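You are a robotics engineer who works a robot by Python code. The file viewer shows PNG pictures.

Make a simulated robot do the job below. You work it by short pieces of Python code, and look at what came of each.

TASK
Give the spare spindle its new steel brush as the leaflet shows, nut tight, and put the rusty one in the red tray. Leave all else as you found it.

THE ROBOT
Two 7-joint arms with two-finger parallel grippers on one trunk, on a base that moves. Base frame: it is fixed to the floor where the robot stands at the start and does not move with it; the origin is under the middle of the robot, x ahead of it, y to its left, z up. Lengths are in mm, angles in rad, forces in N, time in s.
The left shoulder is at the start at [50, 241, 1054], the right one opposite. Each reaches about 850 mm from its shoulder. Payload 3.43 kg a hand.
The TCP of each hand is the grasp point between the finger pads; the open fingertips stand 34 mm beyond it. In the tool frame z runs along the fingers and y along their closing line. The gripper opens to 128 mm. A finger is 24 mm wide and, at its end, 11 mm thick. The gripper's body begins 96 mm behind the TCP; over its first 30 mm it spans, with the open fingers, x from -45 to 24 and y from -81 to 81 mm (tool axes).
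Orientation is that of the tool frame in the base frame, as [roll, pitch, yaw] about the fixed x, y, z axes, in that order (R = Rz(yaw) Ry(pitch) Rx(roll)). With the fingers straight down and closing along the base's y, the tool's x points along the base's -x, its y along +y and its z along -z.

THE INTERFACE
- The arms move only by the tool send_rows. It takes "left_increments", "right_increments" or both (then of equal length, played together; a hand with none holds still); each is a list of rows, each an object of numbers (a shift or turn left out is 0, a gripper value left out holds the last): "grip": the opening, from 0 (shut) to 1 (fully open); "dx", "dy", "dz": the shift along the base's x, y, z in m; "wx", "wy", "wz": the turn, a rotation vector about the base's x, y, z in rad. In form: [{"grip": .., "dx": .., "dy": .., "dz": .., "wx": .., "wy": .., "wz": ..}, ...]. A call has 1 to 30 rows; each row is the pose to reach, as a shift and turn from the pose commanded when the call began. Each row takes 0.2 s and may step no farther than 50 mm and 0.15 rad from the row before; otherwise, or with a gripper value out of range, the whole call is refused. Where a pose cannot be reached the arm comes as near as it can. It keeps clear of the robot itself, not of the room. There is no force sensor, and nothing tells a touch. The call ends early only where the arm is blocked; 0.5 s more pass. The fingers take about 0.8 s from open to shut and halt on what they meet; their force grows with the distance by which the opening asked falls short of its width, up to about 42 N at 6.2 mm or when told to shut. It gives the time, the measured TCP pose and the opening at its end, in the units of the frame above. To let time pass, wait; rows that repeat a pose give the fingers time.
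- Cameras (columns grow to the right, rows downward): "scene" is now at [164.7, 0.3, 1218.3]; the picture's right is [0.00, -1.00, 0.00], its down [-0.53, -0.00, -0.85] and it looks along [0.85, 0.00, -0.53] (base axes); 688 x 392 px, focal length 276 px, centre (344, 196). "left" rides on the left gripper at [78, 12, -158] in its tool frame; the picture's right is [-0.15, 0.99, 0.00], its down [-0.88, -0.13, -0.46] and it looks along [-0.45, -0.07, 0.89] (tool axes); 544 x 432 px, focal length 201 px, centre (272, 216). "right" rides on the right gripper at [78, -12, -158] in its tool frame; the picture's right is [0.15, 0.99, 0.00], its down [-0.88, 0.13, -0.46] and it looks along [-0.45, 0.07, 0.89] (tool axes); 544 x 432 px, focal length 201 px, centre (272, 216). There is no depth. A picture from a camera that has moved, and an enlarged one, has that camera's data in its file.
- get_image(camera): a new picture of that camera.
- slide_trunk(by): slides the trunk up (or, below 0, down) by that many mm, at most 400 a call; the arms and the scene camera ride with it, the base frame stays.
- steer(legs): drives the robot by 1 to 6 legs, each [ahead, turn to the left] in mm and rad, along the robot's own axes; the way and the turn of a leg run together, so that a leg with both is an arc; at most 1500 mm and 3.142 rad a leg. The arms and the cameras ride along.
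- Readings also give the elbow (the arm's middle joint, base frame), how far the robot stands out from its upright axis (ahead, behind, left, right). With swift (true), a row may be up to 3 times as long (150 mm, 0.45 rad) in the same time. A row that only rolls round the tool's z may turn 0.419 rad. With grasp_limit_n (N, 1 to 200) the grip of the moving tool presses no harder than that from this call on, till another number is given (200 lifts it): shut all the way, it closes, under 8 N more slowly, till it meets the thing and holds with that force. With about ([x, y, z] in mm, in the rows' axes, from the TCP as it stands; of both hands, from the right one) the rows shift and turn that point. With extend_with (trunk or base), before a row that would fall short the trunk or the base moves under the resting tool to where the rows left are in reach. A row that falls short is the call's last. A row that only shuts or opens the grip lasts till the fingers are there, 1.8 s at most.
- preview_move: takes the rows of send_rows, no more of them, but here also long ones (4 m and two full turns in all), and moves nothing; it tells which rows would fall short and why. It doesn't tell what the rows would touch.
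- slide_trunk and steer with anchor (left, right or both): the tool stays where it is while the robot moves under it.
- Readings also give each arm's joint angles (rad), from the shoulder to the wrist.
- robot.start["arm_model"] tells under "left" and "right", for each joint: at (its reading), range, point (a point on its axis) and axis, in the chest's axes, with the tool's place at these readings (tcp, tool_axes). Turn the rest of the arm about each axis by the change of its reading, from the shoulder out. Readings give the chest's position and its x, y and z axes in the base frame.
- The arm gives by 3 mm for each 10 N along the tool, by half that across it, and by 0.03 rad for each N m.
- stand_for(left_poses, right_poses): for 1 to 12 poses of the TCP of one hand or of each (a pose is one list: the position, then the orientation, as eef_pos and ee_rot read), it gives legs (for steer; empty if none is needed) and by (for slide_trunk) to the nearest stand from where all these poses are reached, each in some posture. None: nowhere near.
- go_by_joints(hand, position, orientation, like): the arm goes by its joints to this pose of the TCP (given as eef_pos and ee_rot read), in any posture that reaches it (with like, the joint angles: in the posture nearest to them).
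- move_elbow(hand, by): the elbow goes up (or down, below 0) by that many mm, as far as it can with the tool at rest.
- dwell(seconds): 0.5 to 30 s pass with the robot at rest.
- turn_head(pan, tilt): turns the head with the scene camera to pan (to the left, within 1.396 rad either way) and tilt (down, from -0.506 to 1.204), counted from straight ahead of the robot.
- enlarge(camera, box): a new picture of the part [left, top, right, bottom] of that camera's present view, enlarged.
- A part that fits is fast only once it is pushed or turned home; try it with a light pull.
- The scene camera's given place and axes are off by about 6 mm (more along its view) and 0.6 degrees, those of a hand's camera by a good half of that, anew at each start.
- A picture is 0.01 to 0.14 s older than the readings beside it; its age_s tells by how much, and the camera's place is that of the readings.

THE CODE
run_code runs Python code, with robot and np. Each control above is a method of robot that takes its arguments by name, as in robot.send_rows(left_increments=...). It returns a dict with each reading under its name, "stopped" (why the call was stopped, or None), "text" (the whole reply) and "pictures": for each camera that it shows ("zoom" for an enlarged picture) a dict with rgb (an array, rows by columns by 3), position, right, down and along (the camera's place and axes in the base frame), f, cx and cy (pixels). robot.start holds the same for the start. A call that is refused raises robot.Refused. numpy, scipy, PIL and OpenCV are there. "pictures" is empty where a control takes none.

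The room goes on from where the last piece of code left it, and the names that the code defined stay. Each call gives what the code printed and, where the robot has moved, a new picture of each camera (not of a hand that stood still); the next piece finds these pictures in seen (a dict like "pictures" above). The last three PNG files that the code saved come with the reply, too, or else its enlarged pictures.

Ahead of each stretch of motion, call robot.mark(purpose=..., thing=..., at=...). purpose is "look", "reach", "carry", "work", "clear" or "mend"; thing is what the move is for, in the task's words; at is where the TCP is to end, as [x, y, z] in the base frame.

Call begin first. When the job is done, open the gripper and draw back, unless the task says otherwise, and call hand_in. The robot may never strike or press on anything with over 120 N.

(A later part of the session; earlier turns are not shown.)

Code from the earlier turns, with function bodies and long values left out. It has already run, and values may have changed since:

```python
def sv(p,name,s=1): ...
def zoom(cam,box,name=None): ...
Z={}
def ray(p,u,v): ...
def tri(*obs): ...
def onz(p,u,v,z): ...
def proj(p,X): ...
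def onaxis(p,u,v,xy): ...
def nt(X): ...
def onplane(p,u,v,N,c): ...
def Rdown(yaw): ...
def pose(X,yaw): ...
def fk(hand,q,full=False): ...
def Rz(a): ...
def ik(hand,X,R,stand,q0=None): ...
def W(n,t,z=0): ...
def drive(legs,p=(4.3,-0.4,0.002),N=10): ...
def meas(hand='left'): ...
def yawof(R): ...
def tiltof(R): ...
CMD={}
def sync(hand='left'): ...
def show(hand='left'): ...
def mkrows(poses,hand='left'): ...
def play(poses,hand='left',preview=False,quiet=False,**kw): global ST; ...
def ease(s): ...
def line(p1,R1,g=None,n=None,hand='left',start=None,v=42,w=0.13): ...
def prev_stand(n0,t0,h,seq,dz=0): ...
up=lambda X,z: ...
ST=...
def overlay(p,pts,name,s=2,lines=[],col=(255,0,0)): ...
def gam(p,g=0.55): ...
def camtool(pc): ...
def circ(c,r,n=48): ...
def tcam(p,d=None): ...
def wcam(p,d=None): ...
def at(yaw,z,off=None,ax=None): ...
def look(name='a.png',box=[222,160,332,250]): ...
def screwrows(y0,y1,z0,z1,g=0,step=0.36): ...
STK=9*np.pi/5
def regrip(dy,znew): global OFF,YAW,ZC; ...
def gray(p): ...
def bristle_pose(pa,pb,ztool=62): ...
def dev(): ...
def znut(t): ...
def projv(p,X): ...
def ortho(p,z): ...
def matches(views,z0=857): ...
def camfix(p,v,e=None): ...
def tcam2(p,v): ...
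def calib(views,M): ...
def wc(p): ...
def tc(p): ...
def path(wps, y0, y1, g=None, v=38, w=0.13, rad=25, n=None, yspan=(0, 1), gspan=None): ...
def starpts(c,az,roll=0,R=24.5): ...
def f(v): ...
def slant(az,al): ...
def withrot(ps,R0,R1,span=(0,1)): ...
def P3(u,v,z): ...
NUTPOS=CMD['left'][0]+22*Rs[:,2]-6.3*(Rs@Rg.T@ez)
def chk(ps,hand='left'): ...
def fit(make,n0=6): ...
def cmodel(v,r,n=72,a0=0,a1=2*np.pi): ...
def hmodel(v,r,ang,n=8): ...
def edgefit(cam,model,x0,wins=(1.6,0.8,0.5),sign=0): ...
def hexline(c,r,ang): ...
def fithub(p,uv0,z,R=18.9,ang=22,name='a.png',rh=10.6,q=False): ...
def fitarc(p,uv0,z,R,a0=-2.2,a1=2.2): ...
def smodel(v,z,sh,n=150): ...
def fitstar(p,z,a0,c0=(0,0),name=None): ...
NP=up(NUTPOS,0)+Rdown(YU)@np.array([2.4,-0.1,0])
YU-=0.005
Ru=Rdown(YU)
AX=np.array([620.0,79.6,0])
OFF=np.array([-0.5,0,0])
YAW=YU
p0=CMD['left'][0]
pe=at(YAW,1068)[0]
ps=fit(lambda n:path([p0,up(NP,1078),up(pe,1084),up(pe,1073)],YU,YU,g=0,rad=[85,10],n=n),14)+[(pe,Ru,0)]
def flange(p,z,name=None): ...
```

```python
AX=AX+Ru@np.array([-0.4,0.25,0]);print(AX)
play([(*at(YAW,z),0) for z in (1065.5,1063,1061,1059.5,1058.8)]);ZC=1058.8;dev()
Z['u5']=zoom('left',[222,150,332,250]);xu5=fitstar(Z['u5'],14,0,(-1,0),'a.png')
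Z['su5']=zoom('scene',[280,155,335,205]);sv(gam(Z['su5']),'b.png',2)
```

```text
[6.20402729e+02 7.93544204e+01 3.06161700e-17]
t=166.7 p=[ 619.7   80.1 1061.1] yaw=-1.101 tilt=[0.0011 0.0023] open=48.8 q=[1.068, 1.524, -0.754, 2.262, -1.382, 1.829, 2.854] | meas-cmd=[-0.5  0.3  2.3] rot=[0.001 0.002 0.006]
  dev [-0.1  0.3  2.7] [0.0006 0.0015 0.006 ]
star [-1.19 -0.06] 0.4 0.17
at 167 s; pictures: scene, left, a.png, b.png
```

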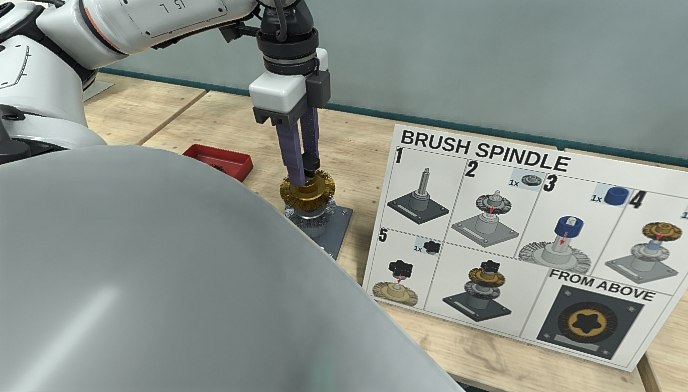

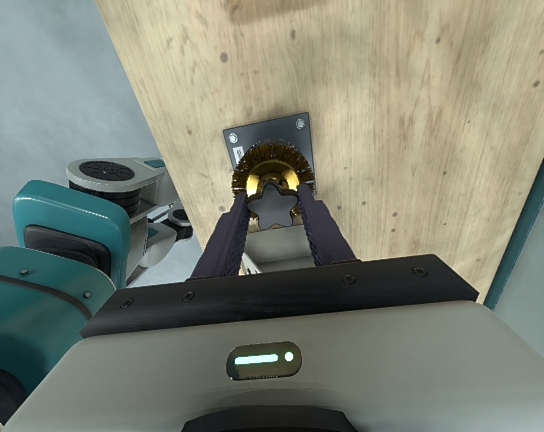

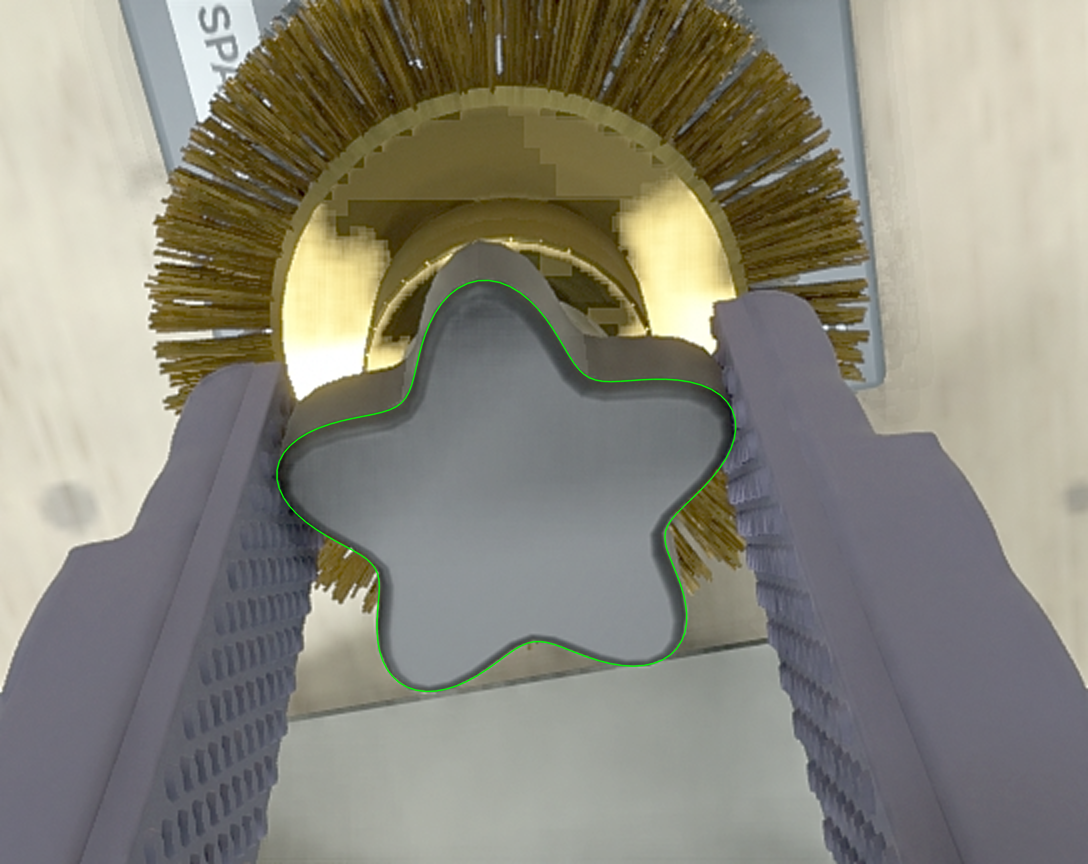

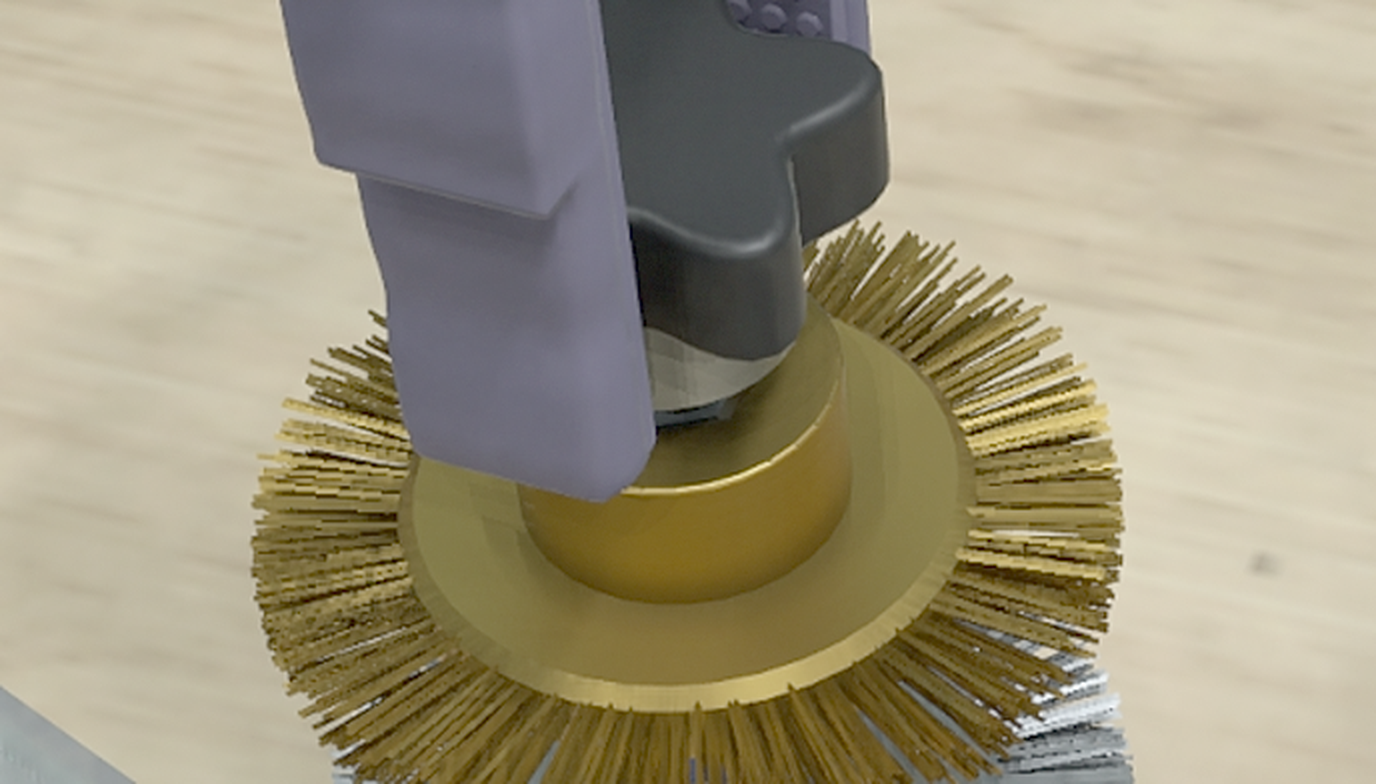

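```python
robot.mark(purpose='work',thing='nut',at=list(up(AX,1052)))
ps=screwrows(YAW,YAW-STK,ZC,ZC-1.2,step=0.34)
play(ps);YAW-=STK;ZC-=1.2;IN=STK;d,w=dev()
Z['u6']=zoom('left',[222,150,332,250]);xu6=fitstar(Z['u6'],14,0,(-1,0),'a.png');flange(Z['u6'],ZC+d[2]-990.5)
Z['su6']=zoom('scene',[280,155,335,205]);sv(gam(Z['su6']),'b.png',2)
if abs(xu6[2])<0.1:
    play([(*at(YAW,1061),0),(*at(YAW,1063.5),0)]);ZC=1063.5;dev()
    Z['u7']=zoom('left',[222,150,332,250]);fitstar(Z['u7'],14,0,(-1,0))
    Z['su7']=zoom('scene',[280,155,335,205]);sv(gam(Z['su7']),'c.png',2)
```

```text
t=170.9 p=[ 619.9   79.5 1059.4] yaw=-0.472 tilt=[-0.0001  0.0034] open=48.8 q=[0.915, 1.517, -0.599, 2.265, -1.388, 1.836, -2.798] | meas-cmd=[-0.1 -0.1  1.8] rot=[-0.     0.003  0.006]
  dev [ 0.5 -0.1  2.2] [0.0002 0.0022 0.0069]
star [-1.15 -0.03] 0.3 0.19
flange [-1.620e+00 -2.000e-02  3.121e+01] 0.17
  hub [-1.15  0.38 18.5 ] 0.39
t=171.5 p=[ 620.    79.6 1059.4] yaw=-0.473 tilt=[-0.0005  0.0047] open=48.8 q=[0.916, 1.515, -0.597, 2.267, -1.386, 1.84, -2.794] | meas-cmd=[ 0.   0.  -4.1] rot=[-0.     0.005  0.005]
  dev [ 0.6 -0.  -3.7] [-0.0002  0.0033  0.0057]
star [-1.16 -0.04] 0.3 0.2
at 172 s; pictures: scene, left, a.png, b.png, c.png
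```

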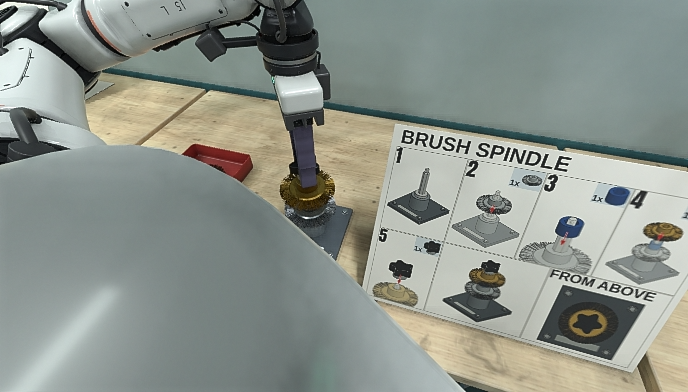

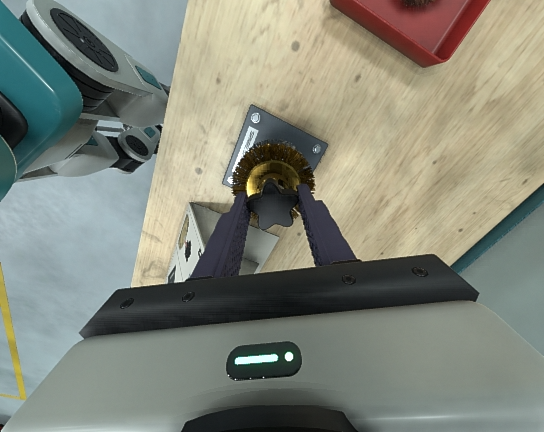

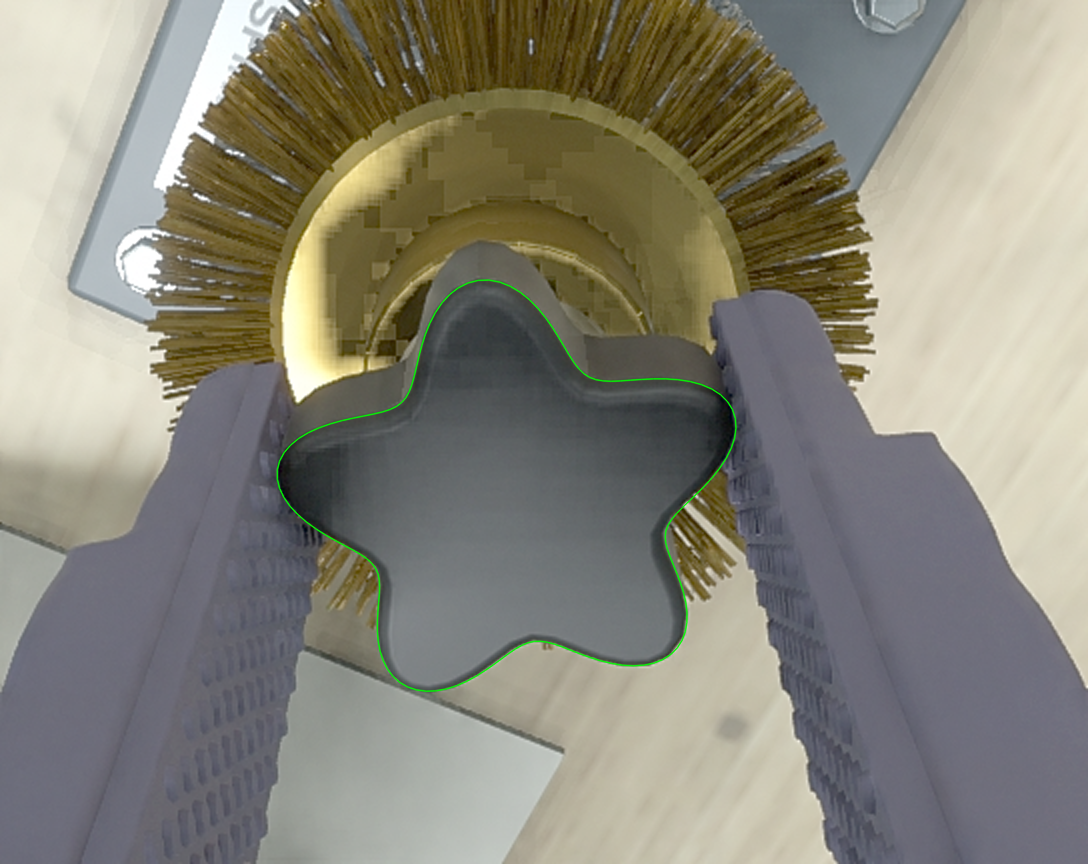

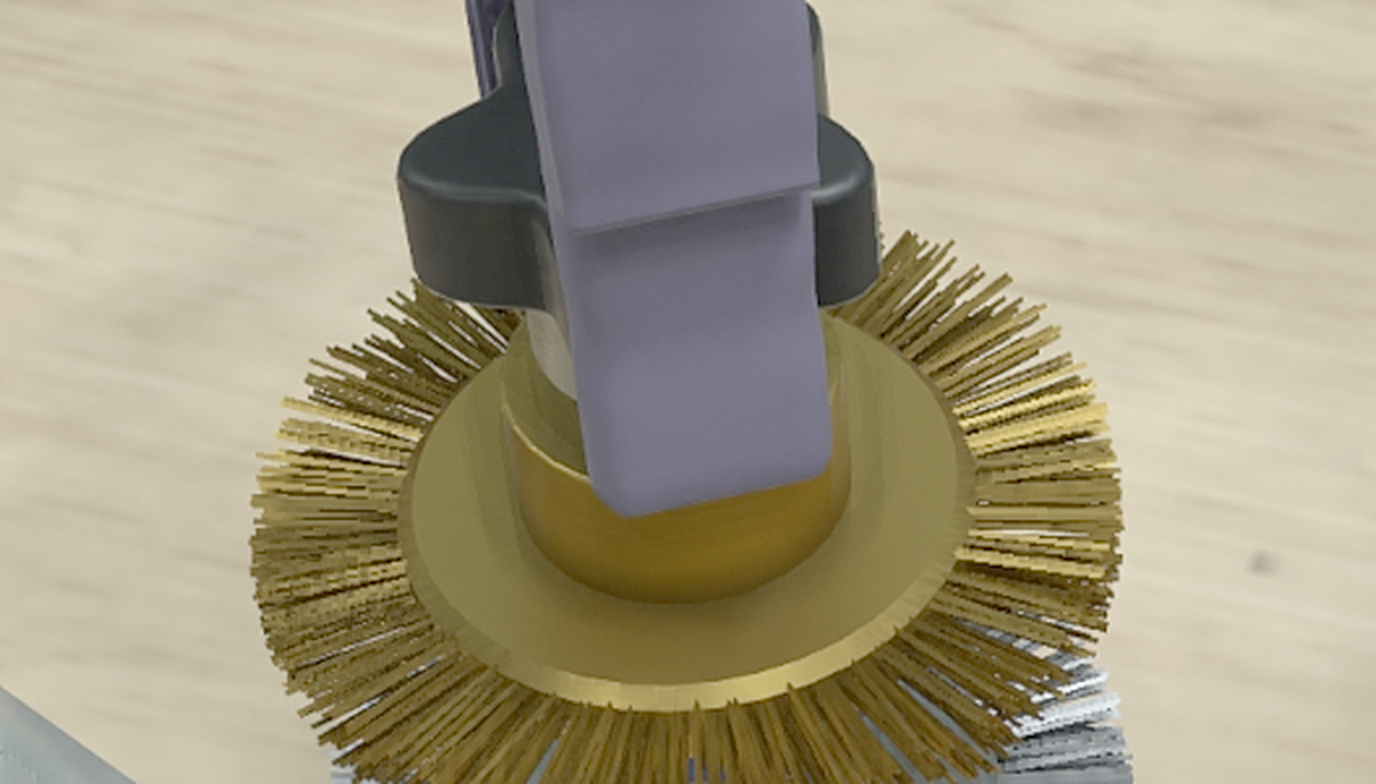

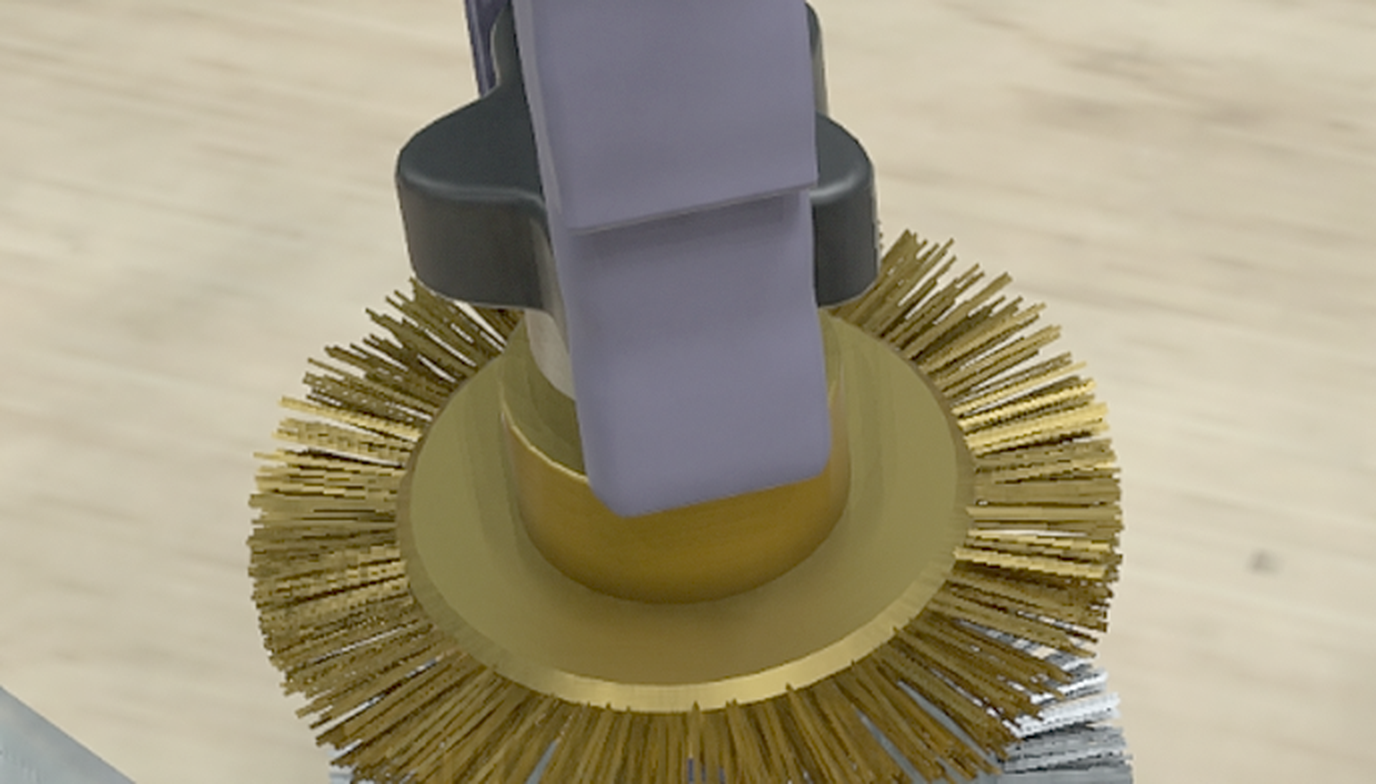

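```python
AX=np.array([620.3,79.5,0])
def zin(t): return 1061.3-1.75*t/(2*np.pi)
def regrip2(dy,znew,o1,first=None):
    global YAW,OFF,ZC
    o0=OFF.copy();o1=np.array(o1,float);ps=[]
    if first is not None: ps+=[(*at(YAW,first),0)];ZC=first
    ps+=[(*at(YAW,ZC),64)]
    n=int(np.ceil(abs(dy)/0.40))+1;w=np.ones(n);w[0]=w[-1]=0.5;s=np.cumsum(w)/w.sum()
    ps+=[(*at(YAW+dy*a,ZC+(znew-ZC)*a,o0+(o1-o0)*a),64) for a in s]
    OFF=o1;YAW+=dy;ZC=znew
    return ps+[(*at(YAW,ZC),56),(*at(YAW,ZC),0)]
SA=0.3
for k,dy in enumerate([np.radians(305.7),STK,STK]):
    SA=(SA+np.degrees(dy)+36)%72-36
    play(regrip2(dy,zin(IN),[0,-1.6*np.sign(SA),0],first=zin(IN) if k==0 else None),grasp_limit_n=200)
    z=zoom('left',[222,160,332,250]);fitstar(z,14,np.radians(SA),(-0.7,OFF[1]))
    play(screwrows(YAW,YAW-dy,ZC,zin(IN+dy),step=0.39));YAW-=dy;IN+=dy;ZC=zin(IN)
    d,w=dev();Z['v%d'%k]=z=zoom('left',[222,160,332,250]);xs=fitstar(z,14,np.radians(SA),(-0.7,OFF[1]),'a.png');print('turns in',IN/2/np.pi,'z',ZC+d[2])
    if abs(w[2])>0.02 or abs(np.degrees(xs[2])-SA)>3: break
Z['sv']=zoom('scene',[280,155,335,205]);sv(gam(Z['sv']),'b.png',2)
```

```text
t=177.1 p=[ 622.1   79.8 1060.1] yaw=-1.425 tilt=[0.0003 0.0047] open=47.6 q=[0.887, 1.503, -0.567, 2.26, -1.395, 1.847, 2.536] | meas-cmd=[0.2 0.1 0.4] rot=[0.    0.005 0.001]
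star [ 0.08 -1.61] 17.9 0.22
t=180.7 p=[ 622.1   80.7 1057.5] yaw=-0.478 tilt=[-0.0018  0.0021] open=47.6 q=[0.749, 1.515, -0.45, 2.265, -1.405, 1.826, -2.813] | meas-cmd=[ 1.1 -0.2 -0.7] rot=[-0.002  0.002  0.   ]
  dev [ 0.2 -0.6  0.2] [-0.002   0.0015 -0.    ]
star [ 0.09 -1.6 ] 17.9 0.27
turns in 1.7491666666666668 z 1058.4708526971012
t=186.1 p=[ 620.3   78.5 1057.1] yaw=-1.106 tilt=[-0.0038 -0.0013] open=47.6 q=[0.752, 1.522, -0.456, 2.279, -1.401, 1.815, 2.85] | meas-cmd=[ 1.4 -0.3 -1.1] rot=[-0.004 -0.001  0.001]
star [-0.31  1.5 ] -18.3 0.23
t=189.9 p=[ 619.9   77.9 1057.1] yaw=-0.476 tilt=[-0.0023 -0.001 ] open=47.6 q=[0.628, 1.51, -0.349, 2.283, -1.422, 1.813, -2.798] | meas-cmd=[ 0.3 -0.2  0.4] rot=[-0.002 -0.001  0.002]
  dev [0.  0.1 0.1] [-0.0013 -0.0007  0.004 ]
star [-0.31  1.52] -18.2 0.27
turns in 2.649166666666667 z 1056.7201161648136
t=195.7 p=[ 623.2   80.3 1056.7] yaw=-1.099 tilt=[-0.0061  0.0032] open=47.6 q=[0.67, 1.51, -0.393, 2.267, -1.421, 1.813, 2.848] | meas-cmd=[1.5 0.1 0. ] rot=[-0.006  0.003  0.008]
star [ 0.28 -1.62] 18.0 0.21
t=199.5 p=[ 621.6   79.3 1055. ] yaw=-0.480 tilt=[-0.0059 -0.0014] open=47.6 q=[0.571, 1.515, -0.3, 2.271, -1.424, 1.803, -2.82] | meas-cmd=[ 0.6 -1.6 -0.1] rot=[-0.006 -0.001 -0.002]
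  dev [ 0.7 -1.3  0. ] [-0.0058 -0.001  -0.0024]
star [ 0.29 -1.61] 18.0 0.22
turns in 3.549166666666667 z 1055.1046132780123
at 200 s; pictures: scene, left, a.png, b.png
```

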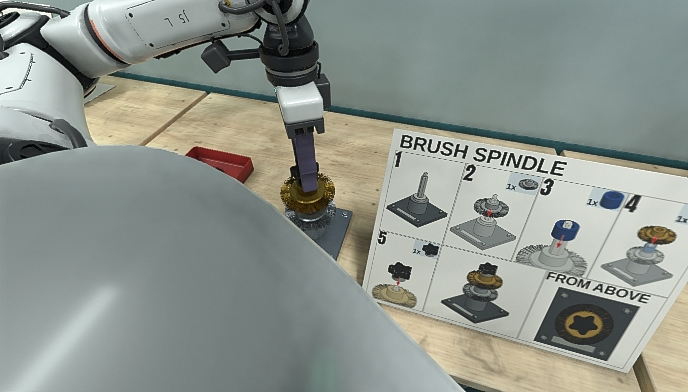

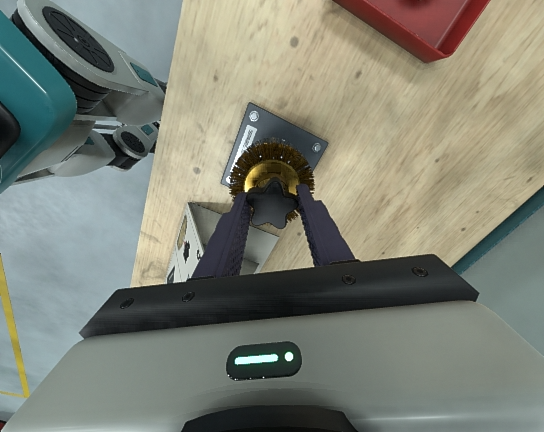

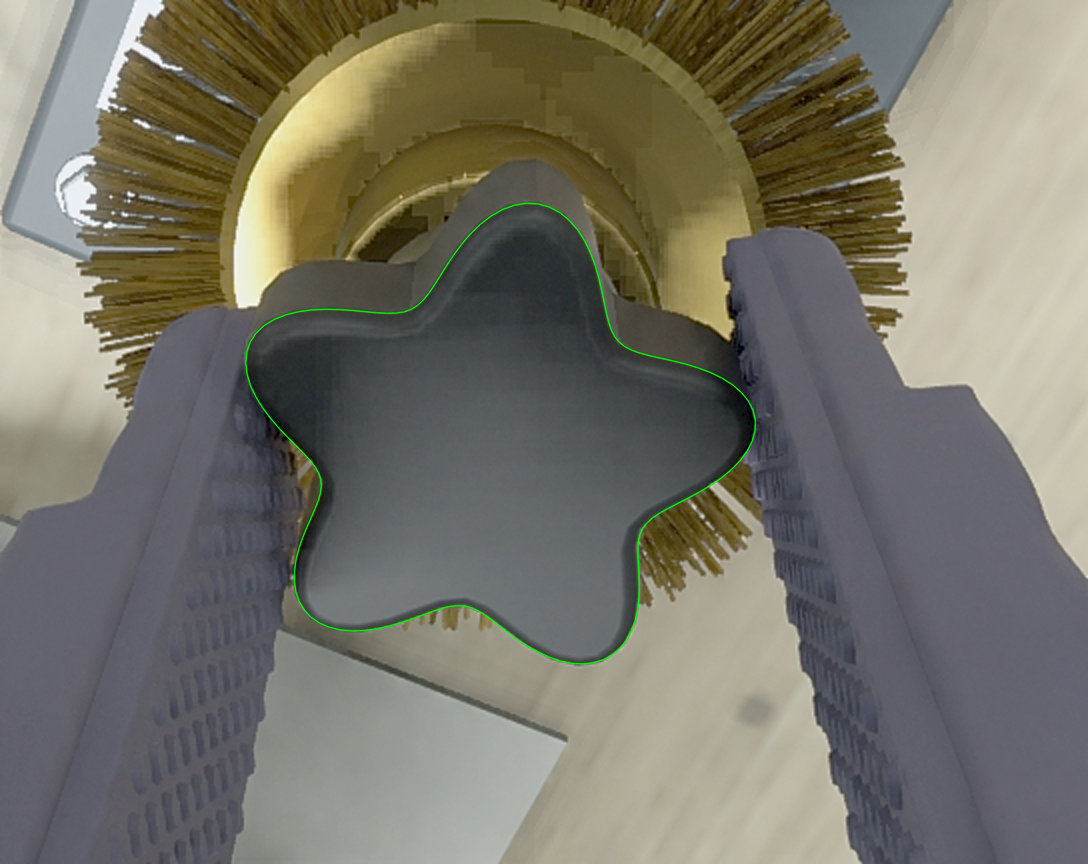

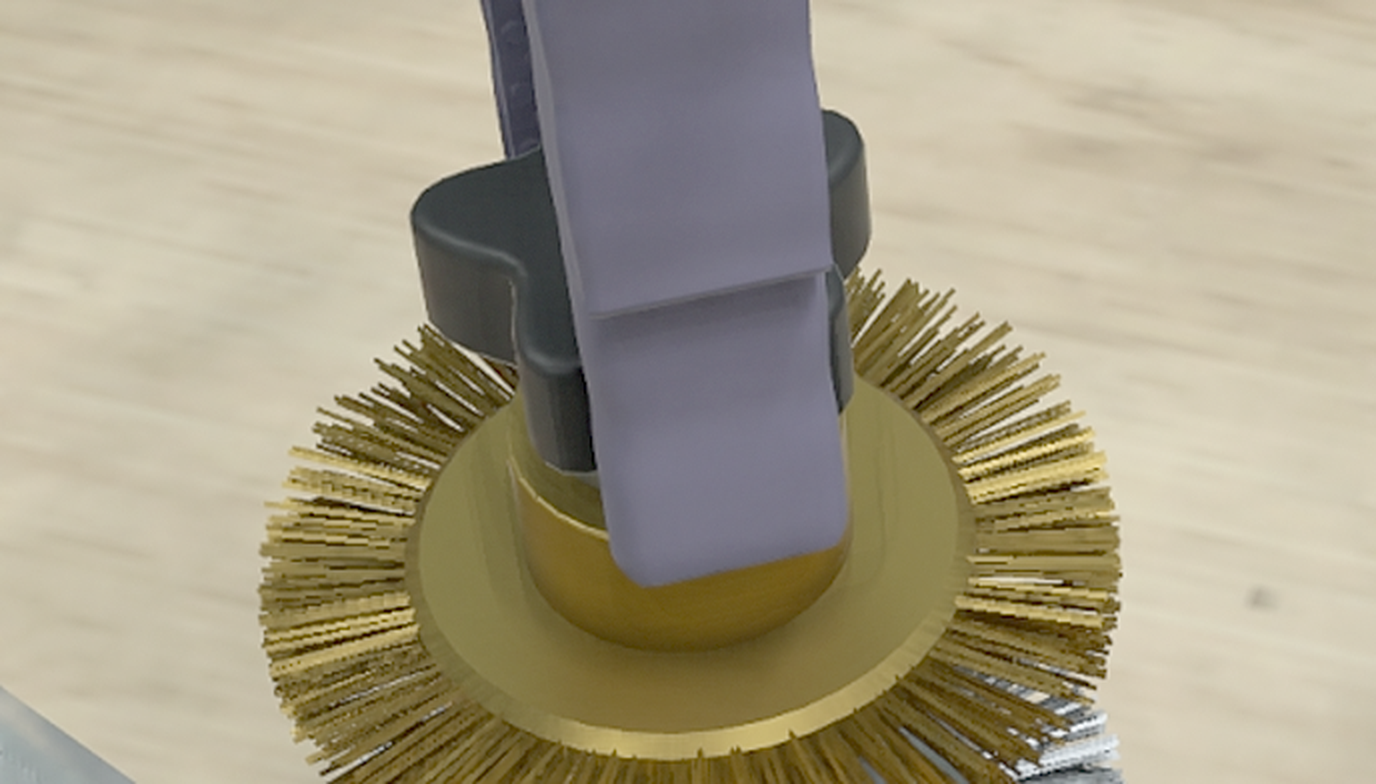

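```python
AX=np.array([620.4,79.2,0])
def stroke(dy,step=0.39):
    global YAW,IN,ZC
    z1=max(zin(IN+dy),1052.0)
    play(screwrows(YAW,YAW-dy,ZC,z1,step=step));YAW-=dy;IN+=dy;ZC=z1
    return feel()
def feel(name='a.png'):
    d,w=dev();z=zoom('left',[222,160,332,250]);xs=fitstar(z,14,np.radians(SA),(-0.3,OFF[1]),name);print('turns in',round(IN/2/np.pi,3),'z',round(ZC+d[2],1),'lag',round(w[2],4),'slip',round(np.degrees(xs[2])-SA,1))
    Z['last']=z;return w[2],np.degrees(xs[2])-SA
SA=(SA+np.degrees(STK)+36)%72-36
play(regrip2(STK,zin(IN),[0,-1.6*np.sign(SA),0]))
lag,slip=stroke(STK)
if abs(lag)<0.02 and abs(slip)<3:
    SA=(SA+np.degrees(STK)+36)%72-36
    play(regrip2(STK,zin(IN),[0,-1.6*np.sign(SA),0]));feel()
Z['sv2']=zoom('scene',[280,160,335,205]);sv(gam(Z['sv2']),'b.png',2);sv(gam(Z['sg8']),'c.png',2)
```

```text
t=205.3 p=[ 620.1   77.6 1054.6] yaw=-1.101 tilt=[-0.0034  0.0045] open=47.6 q=[0.627, 1.506, -0.353, 2.279, -1.422, 1.815, 2.857] | meas-cmd=[ 1.1 -0.9 -0.5] rot=[-0.003  0.005  0.006]
t=209.1 p=[ 621.1   78.9 1053.3] yaw=-0.476 tilt=[-0.005   0.0026] open=47.6 q=[0.515, 1.496, -0.253, 2.283, -1.44, 1.812, -2.805] | meas-cmd=[ 1.4  1.1 -0.2] rot=[-0.005  0.003  0.002]
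  dev [1.2 0.4 0.6] [-0.0047  0.0029  0.0005]
star [0.27 1.49] -17.8 0.26
turns in 4.449 z 1054.1 lag 0.0005 slip 0.2
t=214.6 p=[ 622.2   80.  1054.8] yaw=-1.105 tilt=[0.0011 0.0001] open=47.6 q=[0.592, 1.506, -0.337, 2.276, -1.443, 1.801, 2.845] | meas-cmd=[0.4 0.1 1.3] rot=[0.001 0.    0.002]
  dev [-0.  -0.6  0.9] [0.0008 0.0003 0.0006]
star [ 0.29 -1.64] 18.5 0.19
turns in 4.449 z 1054.4 lag 0.0006 slip 0.5
at 215 s; pictures: scene, left, a.png, b.png, c.png
```

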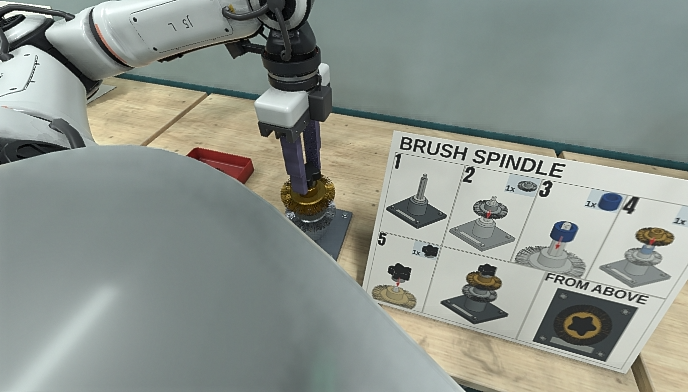

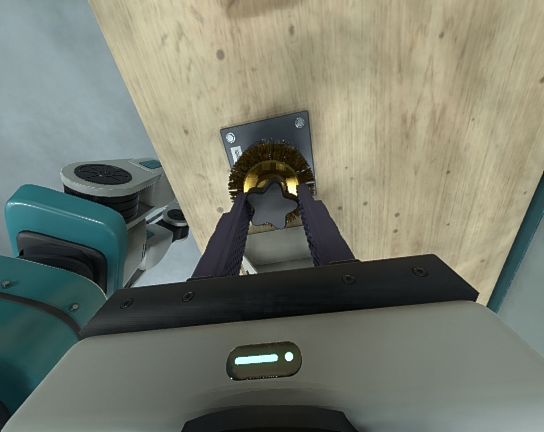

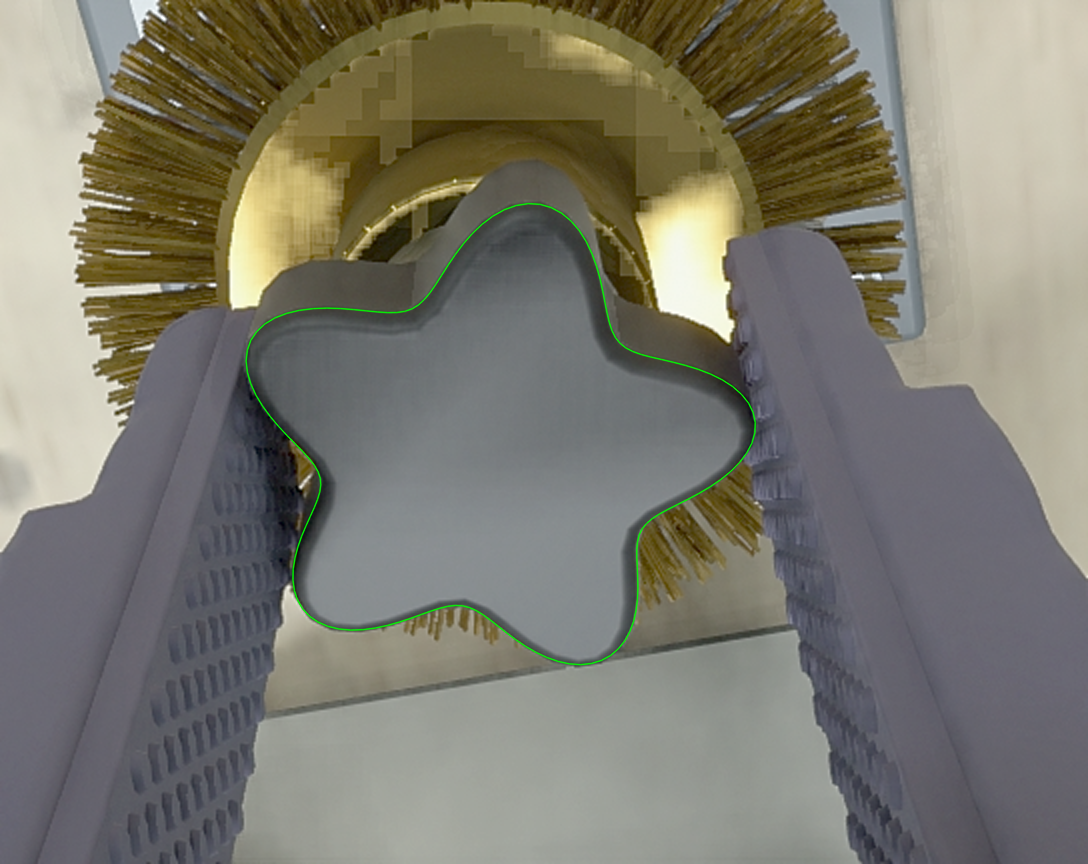

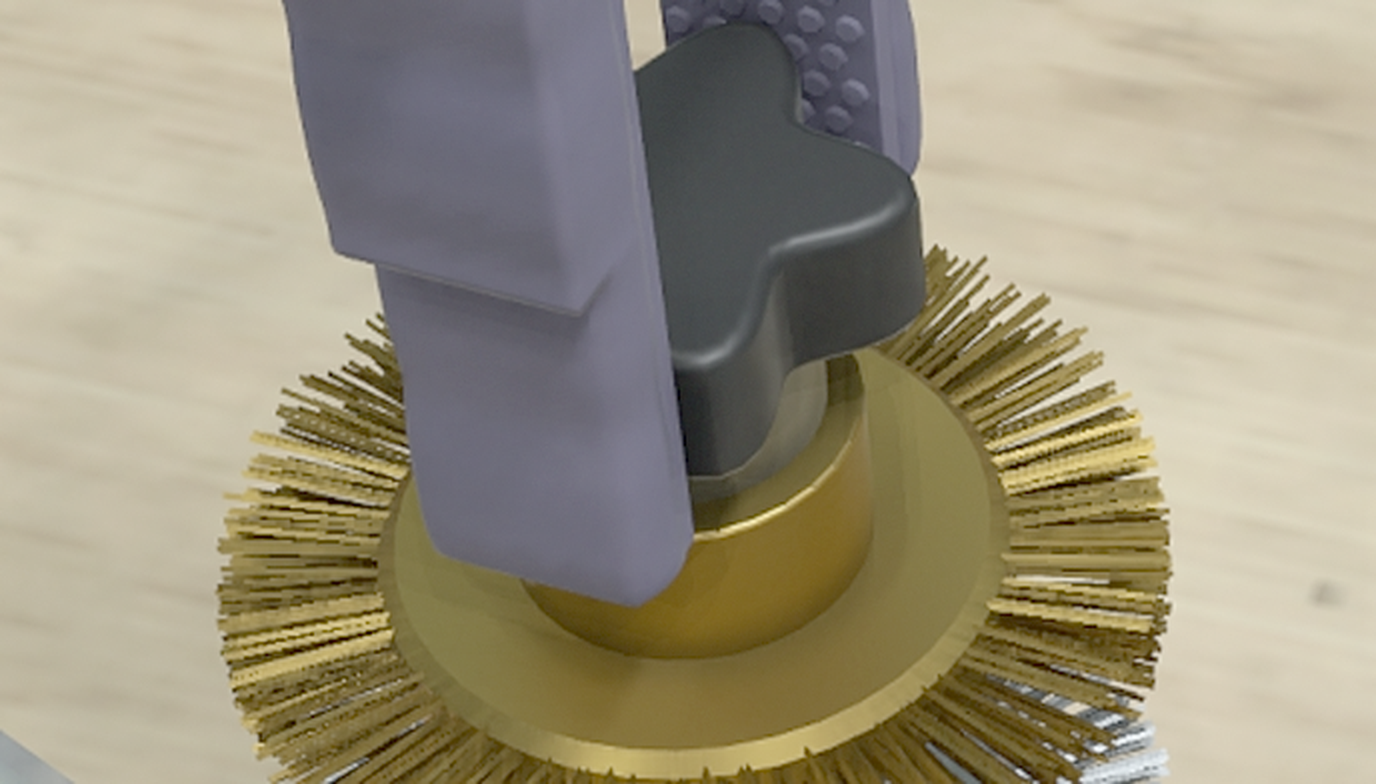

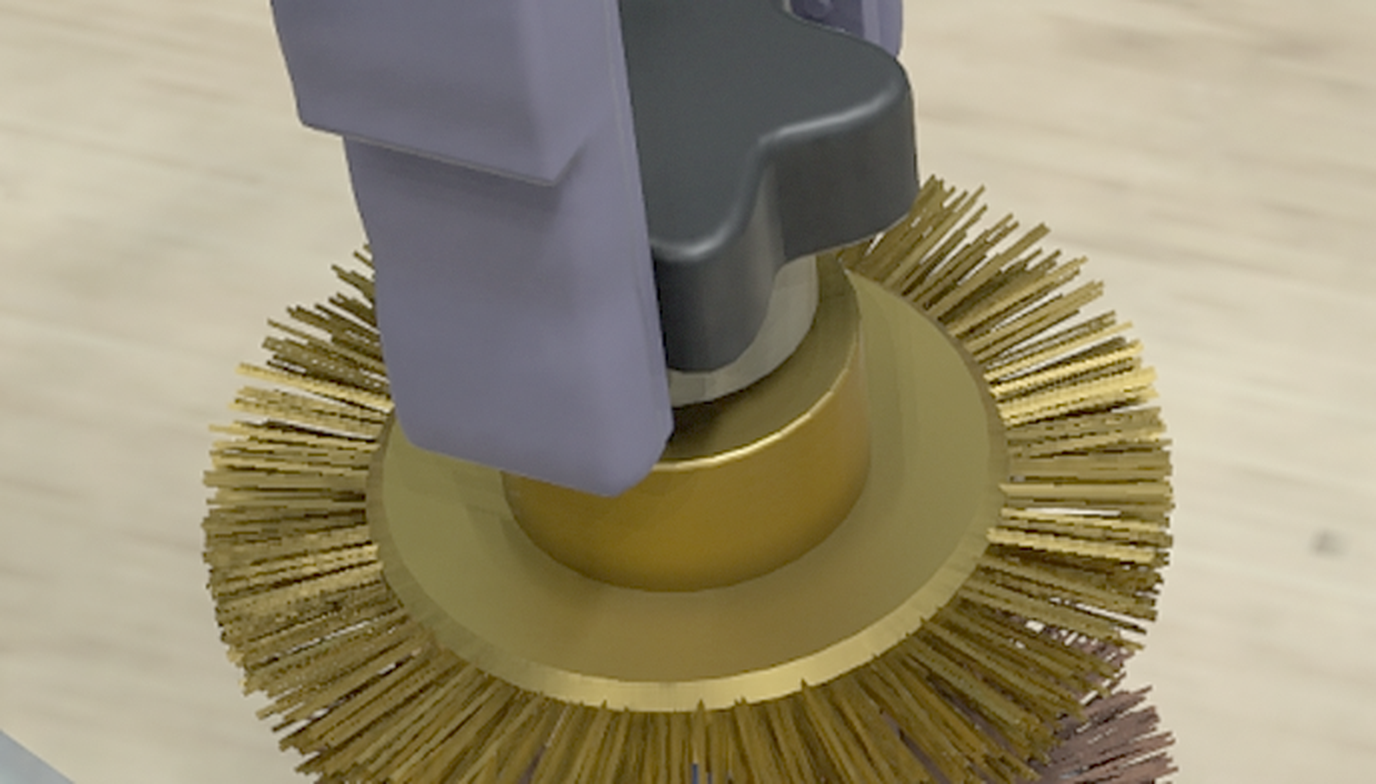

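```python
def nudge(dy,name='a.png'):
    global YAW,IN,ZC
    z1=max(zin(IN+dy),1052.0)
    play([(*at(YAW-dy*a,z1),0) for a in (0.5,1)],quiet=True);YAW-=dy;IN+=dy;ZC=z1
    print('open',ST['left_opening'],'j7',ST['left_joint angles'][6]);return feel(name)
lag,slip=stroke(3.7,step=0.34)
while lag<0.015 and abs(slip)<2.5 and YAW>-0.35:
    lag,slip=nudge(0.26)
print(YAW)
Z['sv3']=zoom('scene',[280,160,335,205]);sv(gam(Z['sv3']),'b.png',2)
```

```text
t=217.6 p=[ 620.4   78.9 1052.8] yaw=1.484 tilt=[ 0.0009 -0.0017] open=47.6 q=[0.525, 1.538, -0.286, 2.288, -1.433, 1.77, -0.853] | meas-cmd=[ 1.6 -0.4  0.3] rot=[ 0.001 -0.002  0.007]
  dev [1.2 1.1 0.8] [-0.0002 -0.0013  0.0064]
star [ 0.18 -1.6 ] 18.4 0.35
turns in 5.038 z 1053.3 lag 0.0064 slip 0.4
open 47.6 j7 -1.112
  dev [ 1.4  1.  -0.3] [-0.0007  0.0004  0.0109]
star [ 0.18 -1.59] 18.3 0.29
turns in 5.079 z 1052.1 lag 0.0109 slip 0.3
open 47.6 j7 -1.374
  dev [ 0.8  1.  -0.2] [-0.0008 -0.0005  0.01  ]
star [ 0.2  -1.58] 18.3 0.29
turns in 5.121 z 1052.2 lag 0.01 slip 0.3
open 47.6 j7 -1.63
  dev [ 1.3  1.4 -0.2] [ 0.0004 -0.001   0.0132]
star [ 0.19 -1.6 ] 18.3 0.33
turns in 5.162 z 1052.1 lag 0.0132 slip 0.3
open 47.6 j7 -1.89
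  dev [0.5 0.6 0.4] [ 0.0003 -0.0004  0.0159]
star [ 0.24 -1.61] 18.3 0.3
turns in 5.204 z 1052.6 lag 0.0159 slip 0.3
0.4370000000000003
at 221 s; pictures: scene, left, a.png, b.png
```

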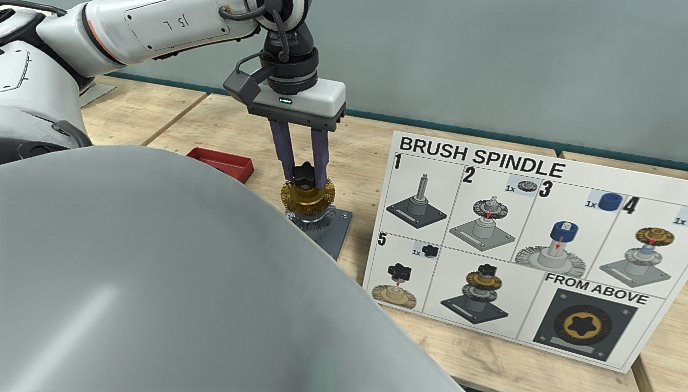

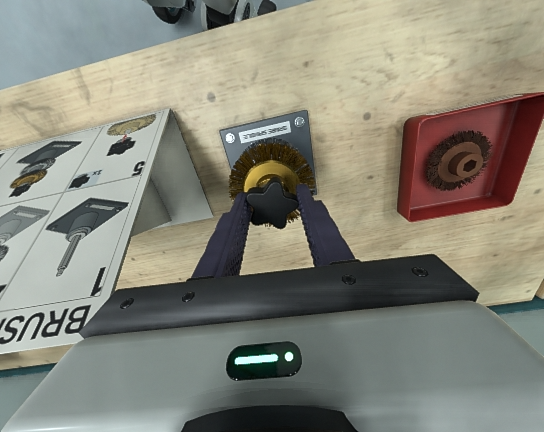

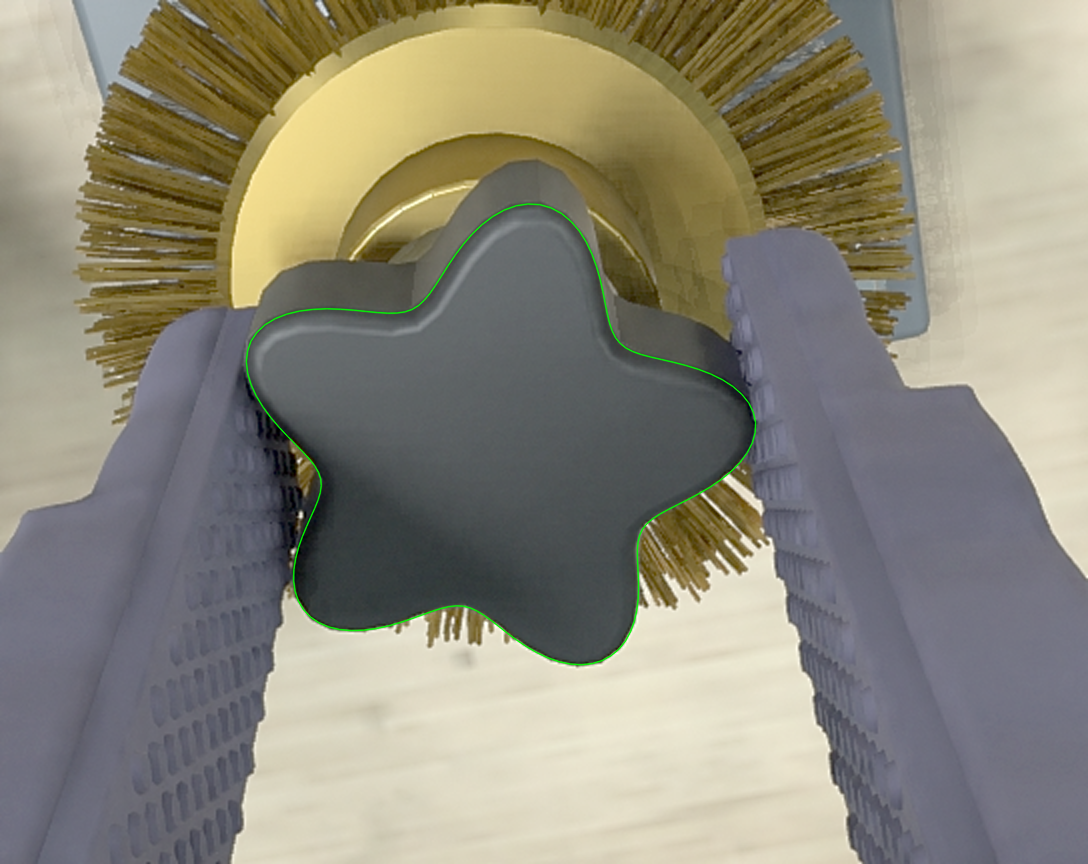

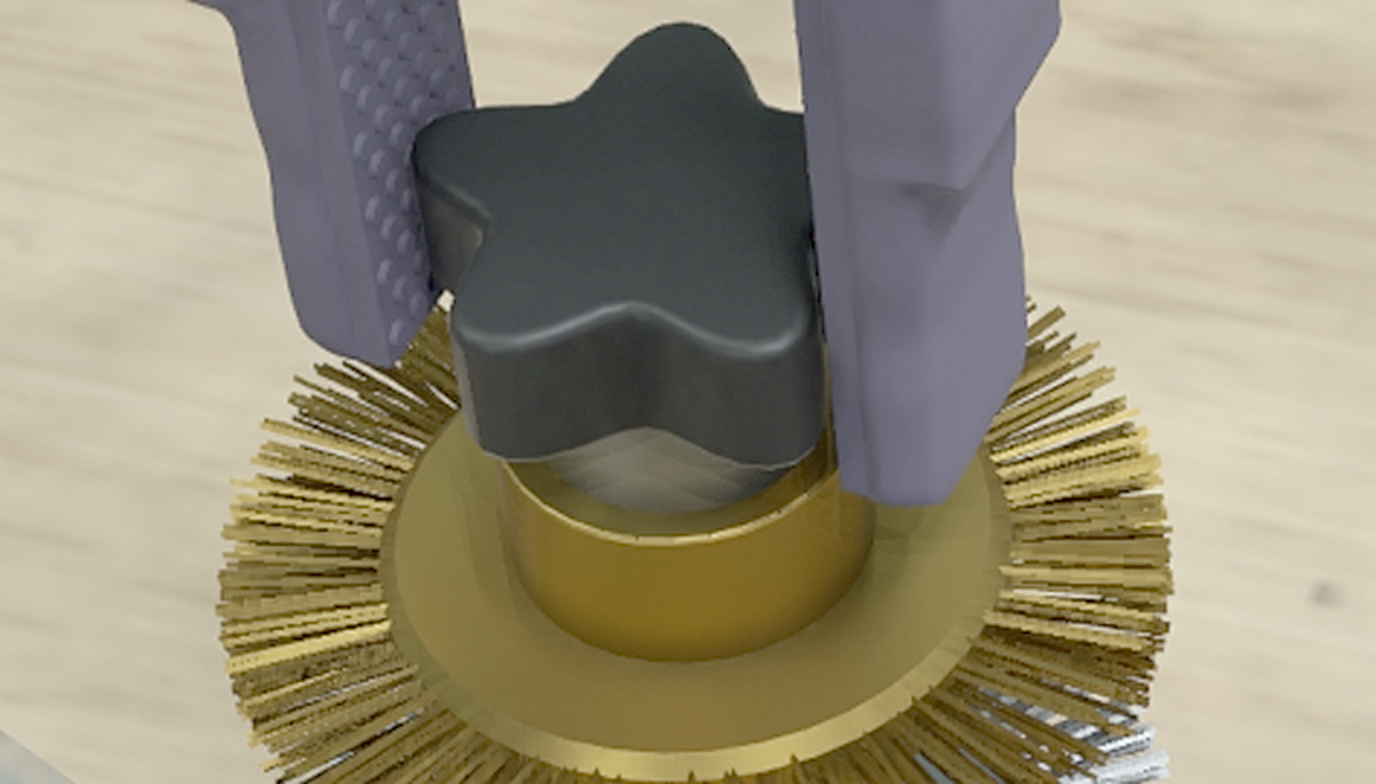

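```python
while lag<0.04 and abs(slip)<2.5 and YAW>-0.4:
    lag,slip=nudge(0.15)
    print('   yaw',round(YAW,3))
Z['sv4']=zoom('scene',[280,160,335,205]);sv(gam(Z['sv4']),'b.png',2)
```

```text
open 47.6 j7 -2.035
  dev [1.1 0.6 0.1] [0.0003 0.     0.0211]
star [ 0.23 -1.6 ] 18.3 0.25
turns in 5.227 z 1052.2 lag 0.0211 slip 0.3
   yaw 0.287
open 47.6 j7 -2.182
  dev [ 0.3  1.2 -0.2] [ 0.0004 -0.0001  0.0243]
star [ 0.23 -1.6 ] 18.3 0.28
turns in 5.251 z 1052.0 lag 0.0243 slip 0.3
   yaw 0.137
open 47.6 j7 -2.332
  dev [0.6 0.2 0.6] [-0.0002 -0.0009  0.0232]
star [ 0.2 -1.6] 18.3 0.27
turns in 5.275 z 1052.7 lag 0.0232 slip 0.3
   yaw -0.013
open 47.6 j7 -2.466
  dev [1.2 0.7 0.4] [ 0.0006 -0.0012  0.0383]
star [ 0.27 -1.62] 18.2 0.28
turns in 5.299 z 1052.4 lag 0.0383 slip 0.2
   yaw -0.163
open 48.4 j7 -2.616
  dev [-0.5 -0.7  0.2] [-0.0019 -0.0008  0.0343]
star [-0.68 -0.94] 9.6 0.28
turns in 5.323 z 1052.2 lag 0.0343 slip -8.4
   yaw -0.313
at 224 s; pictures: scene, left, a.png, b.png
```

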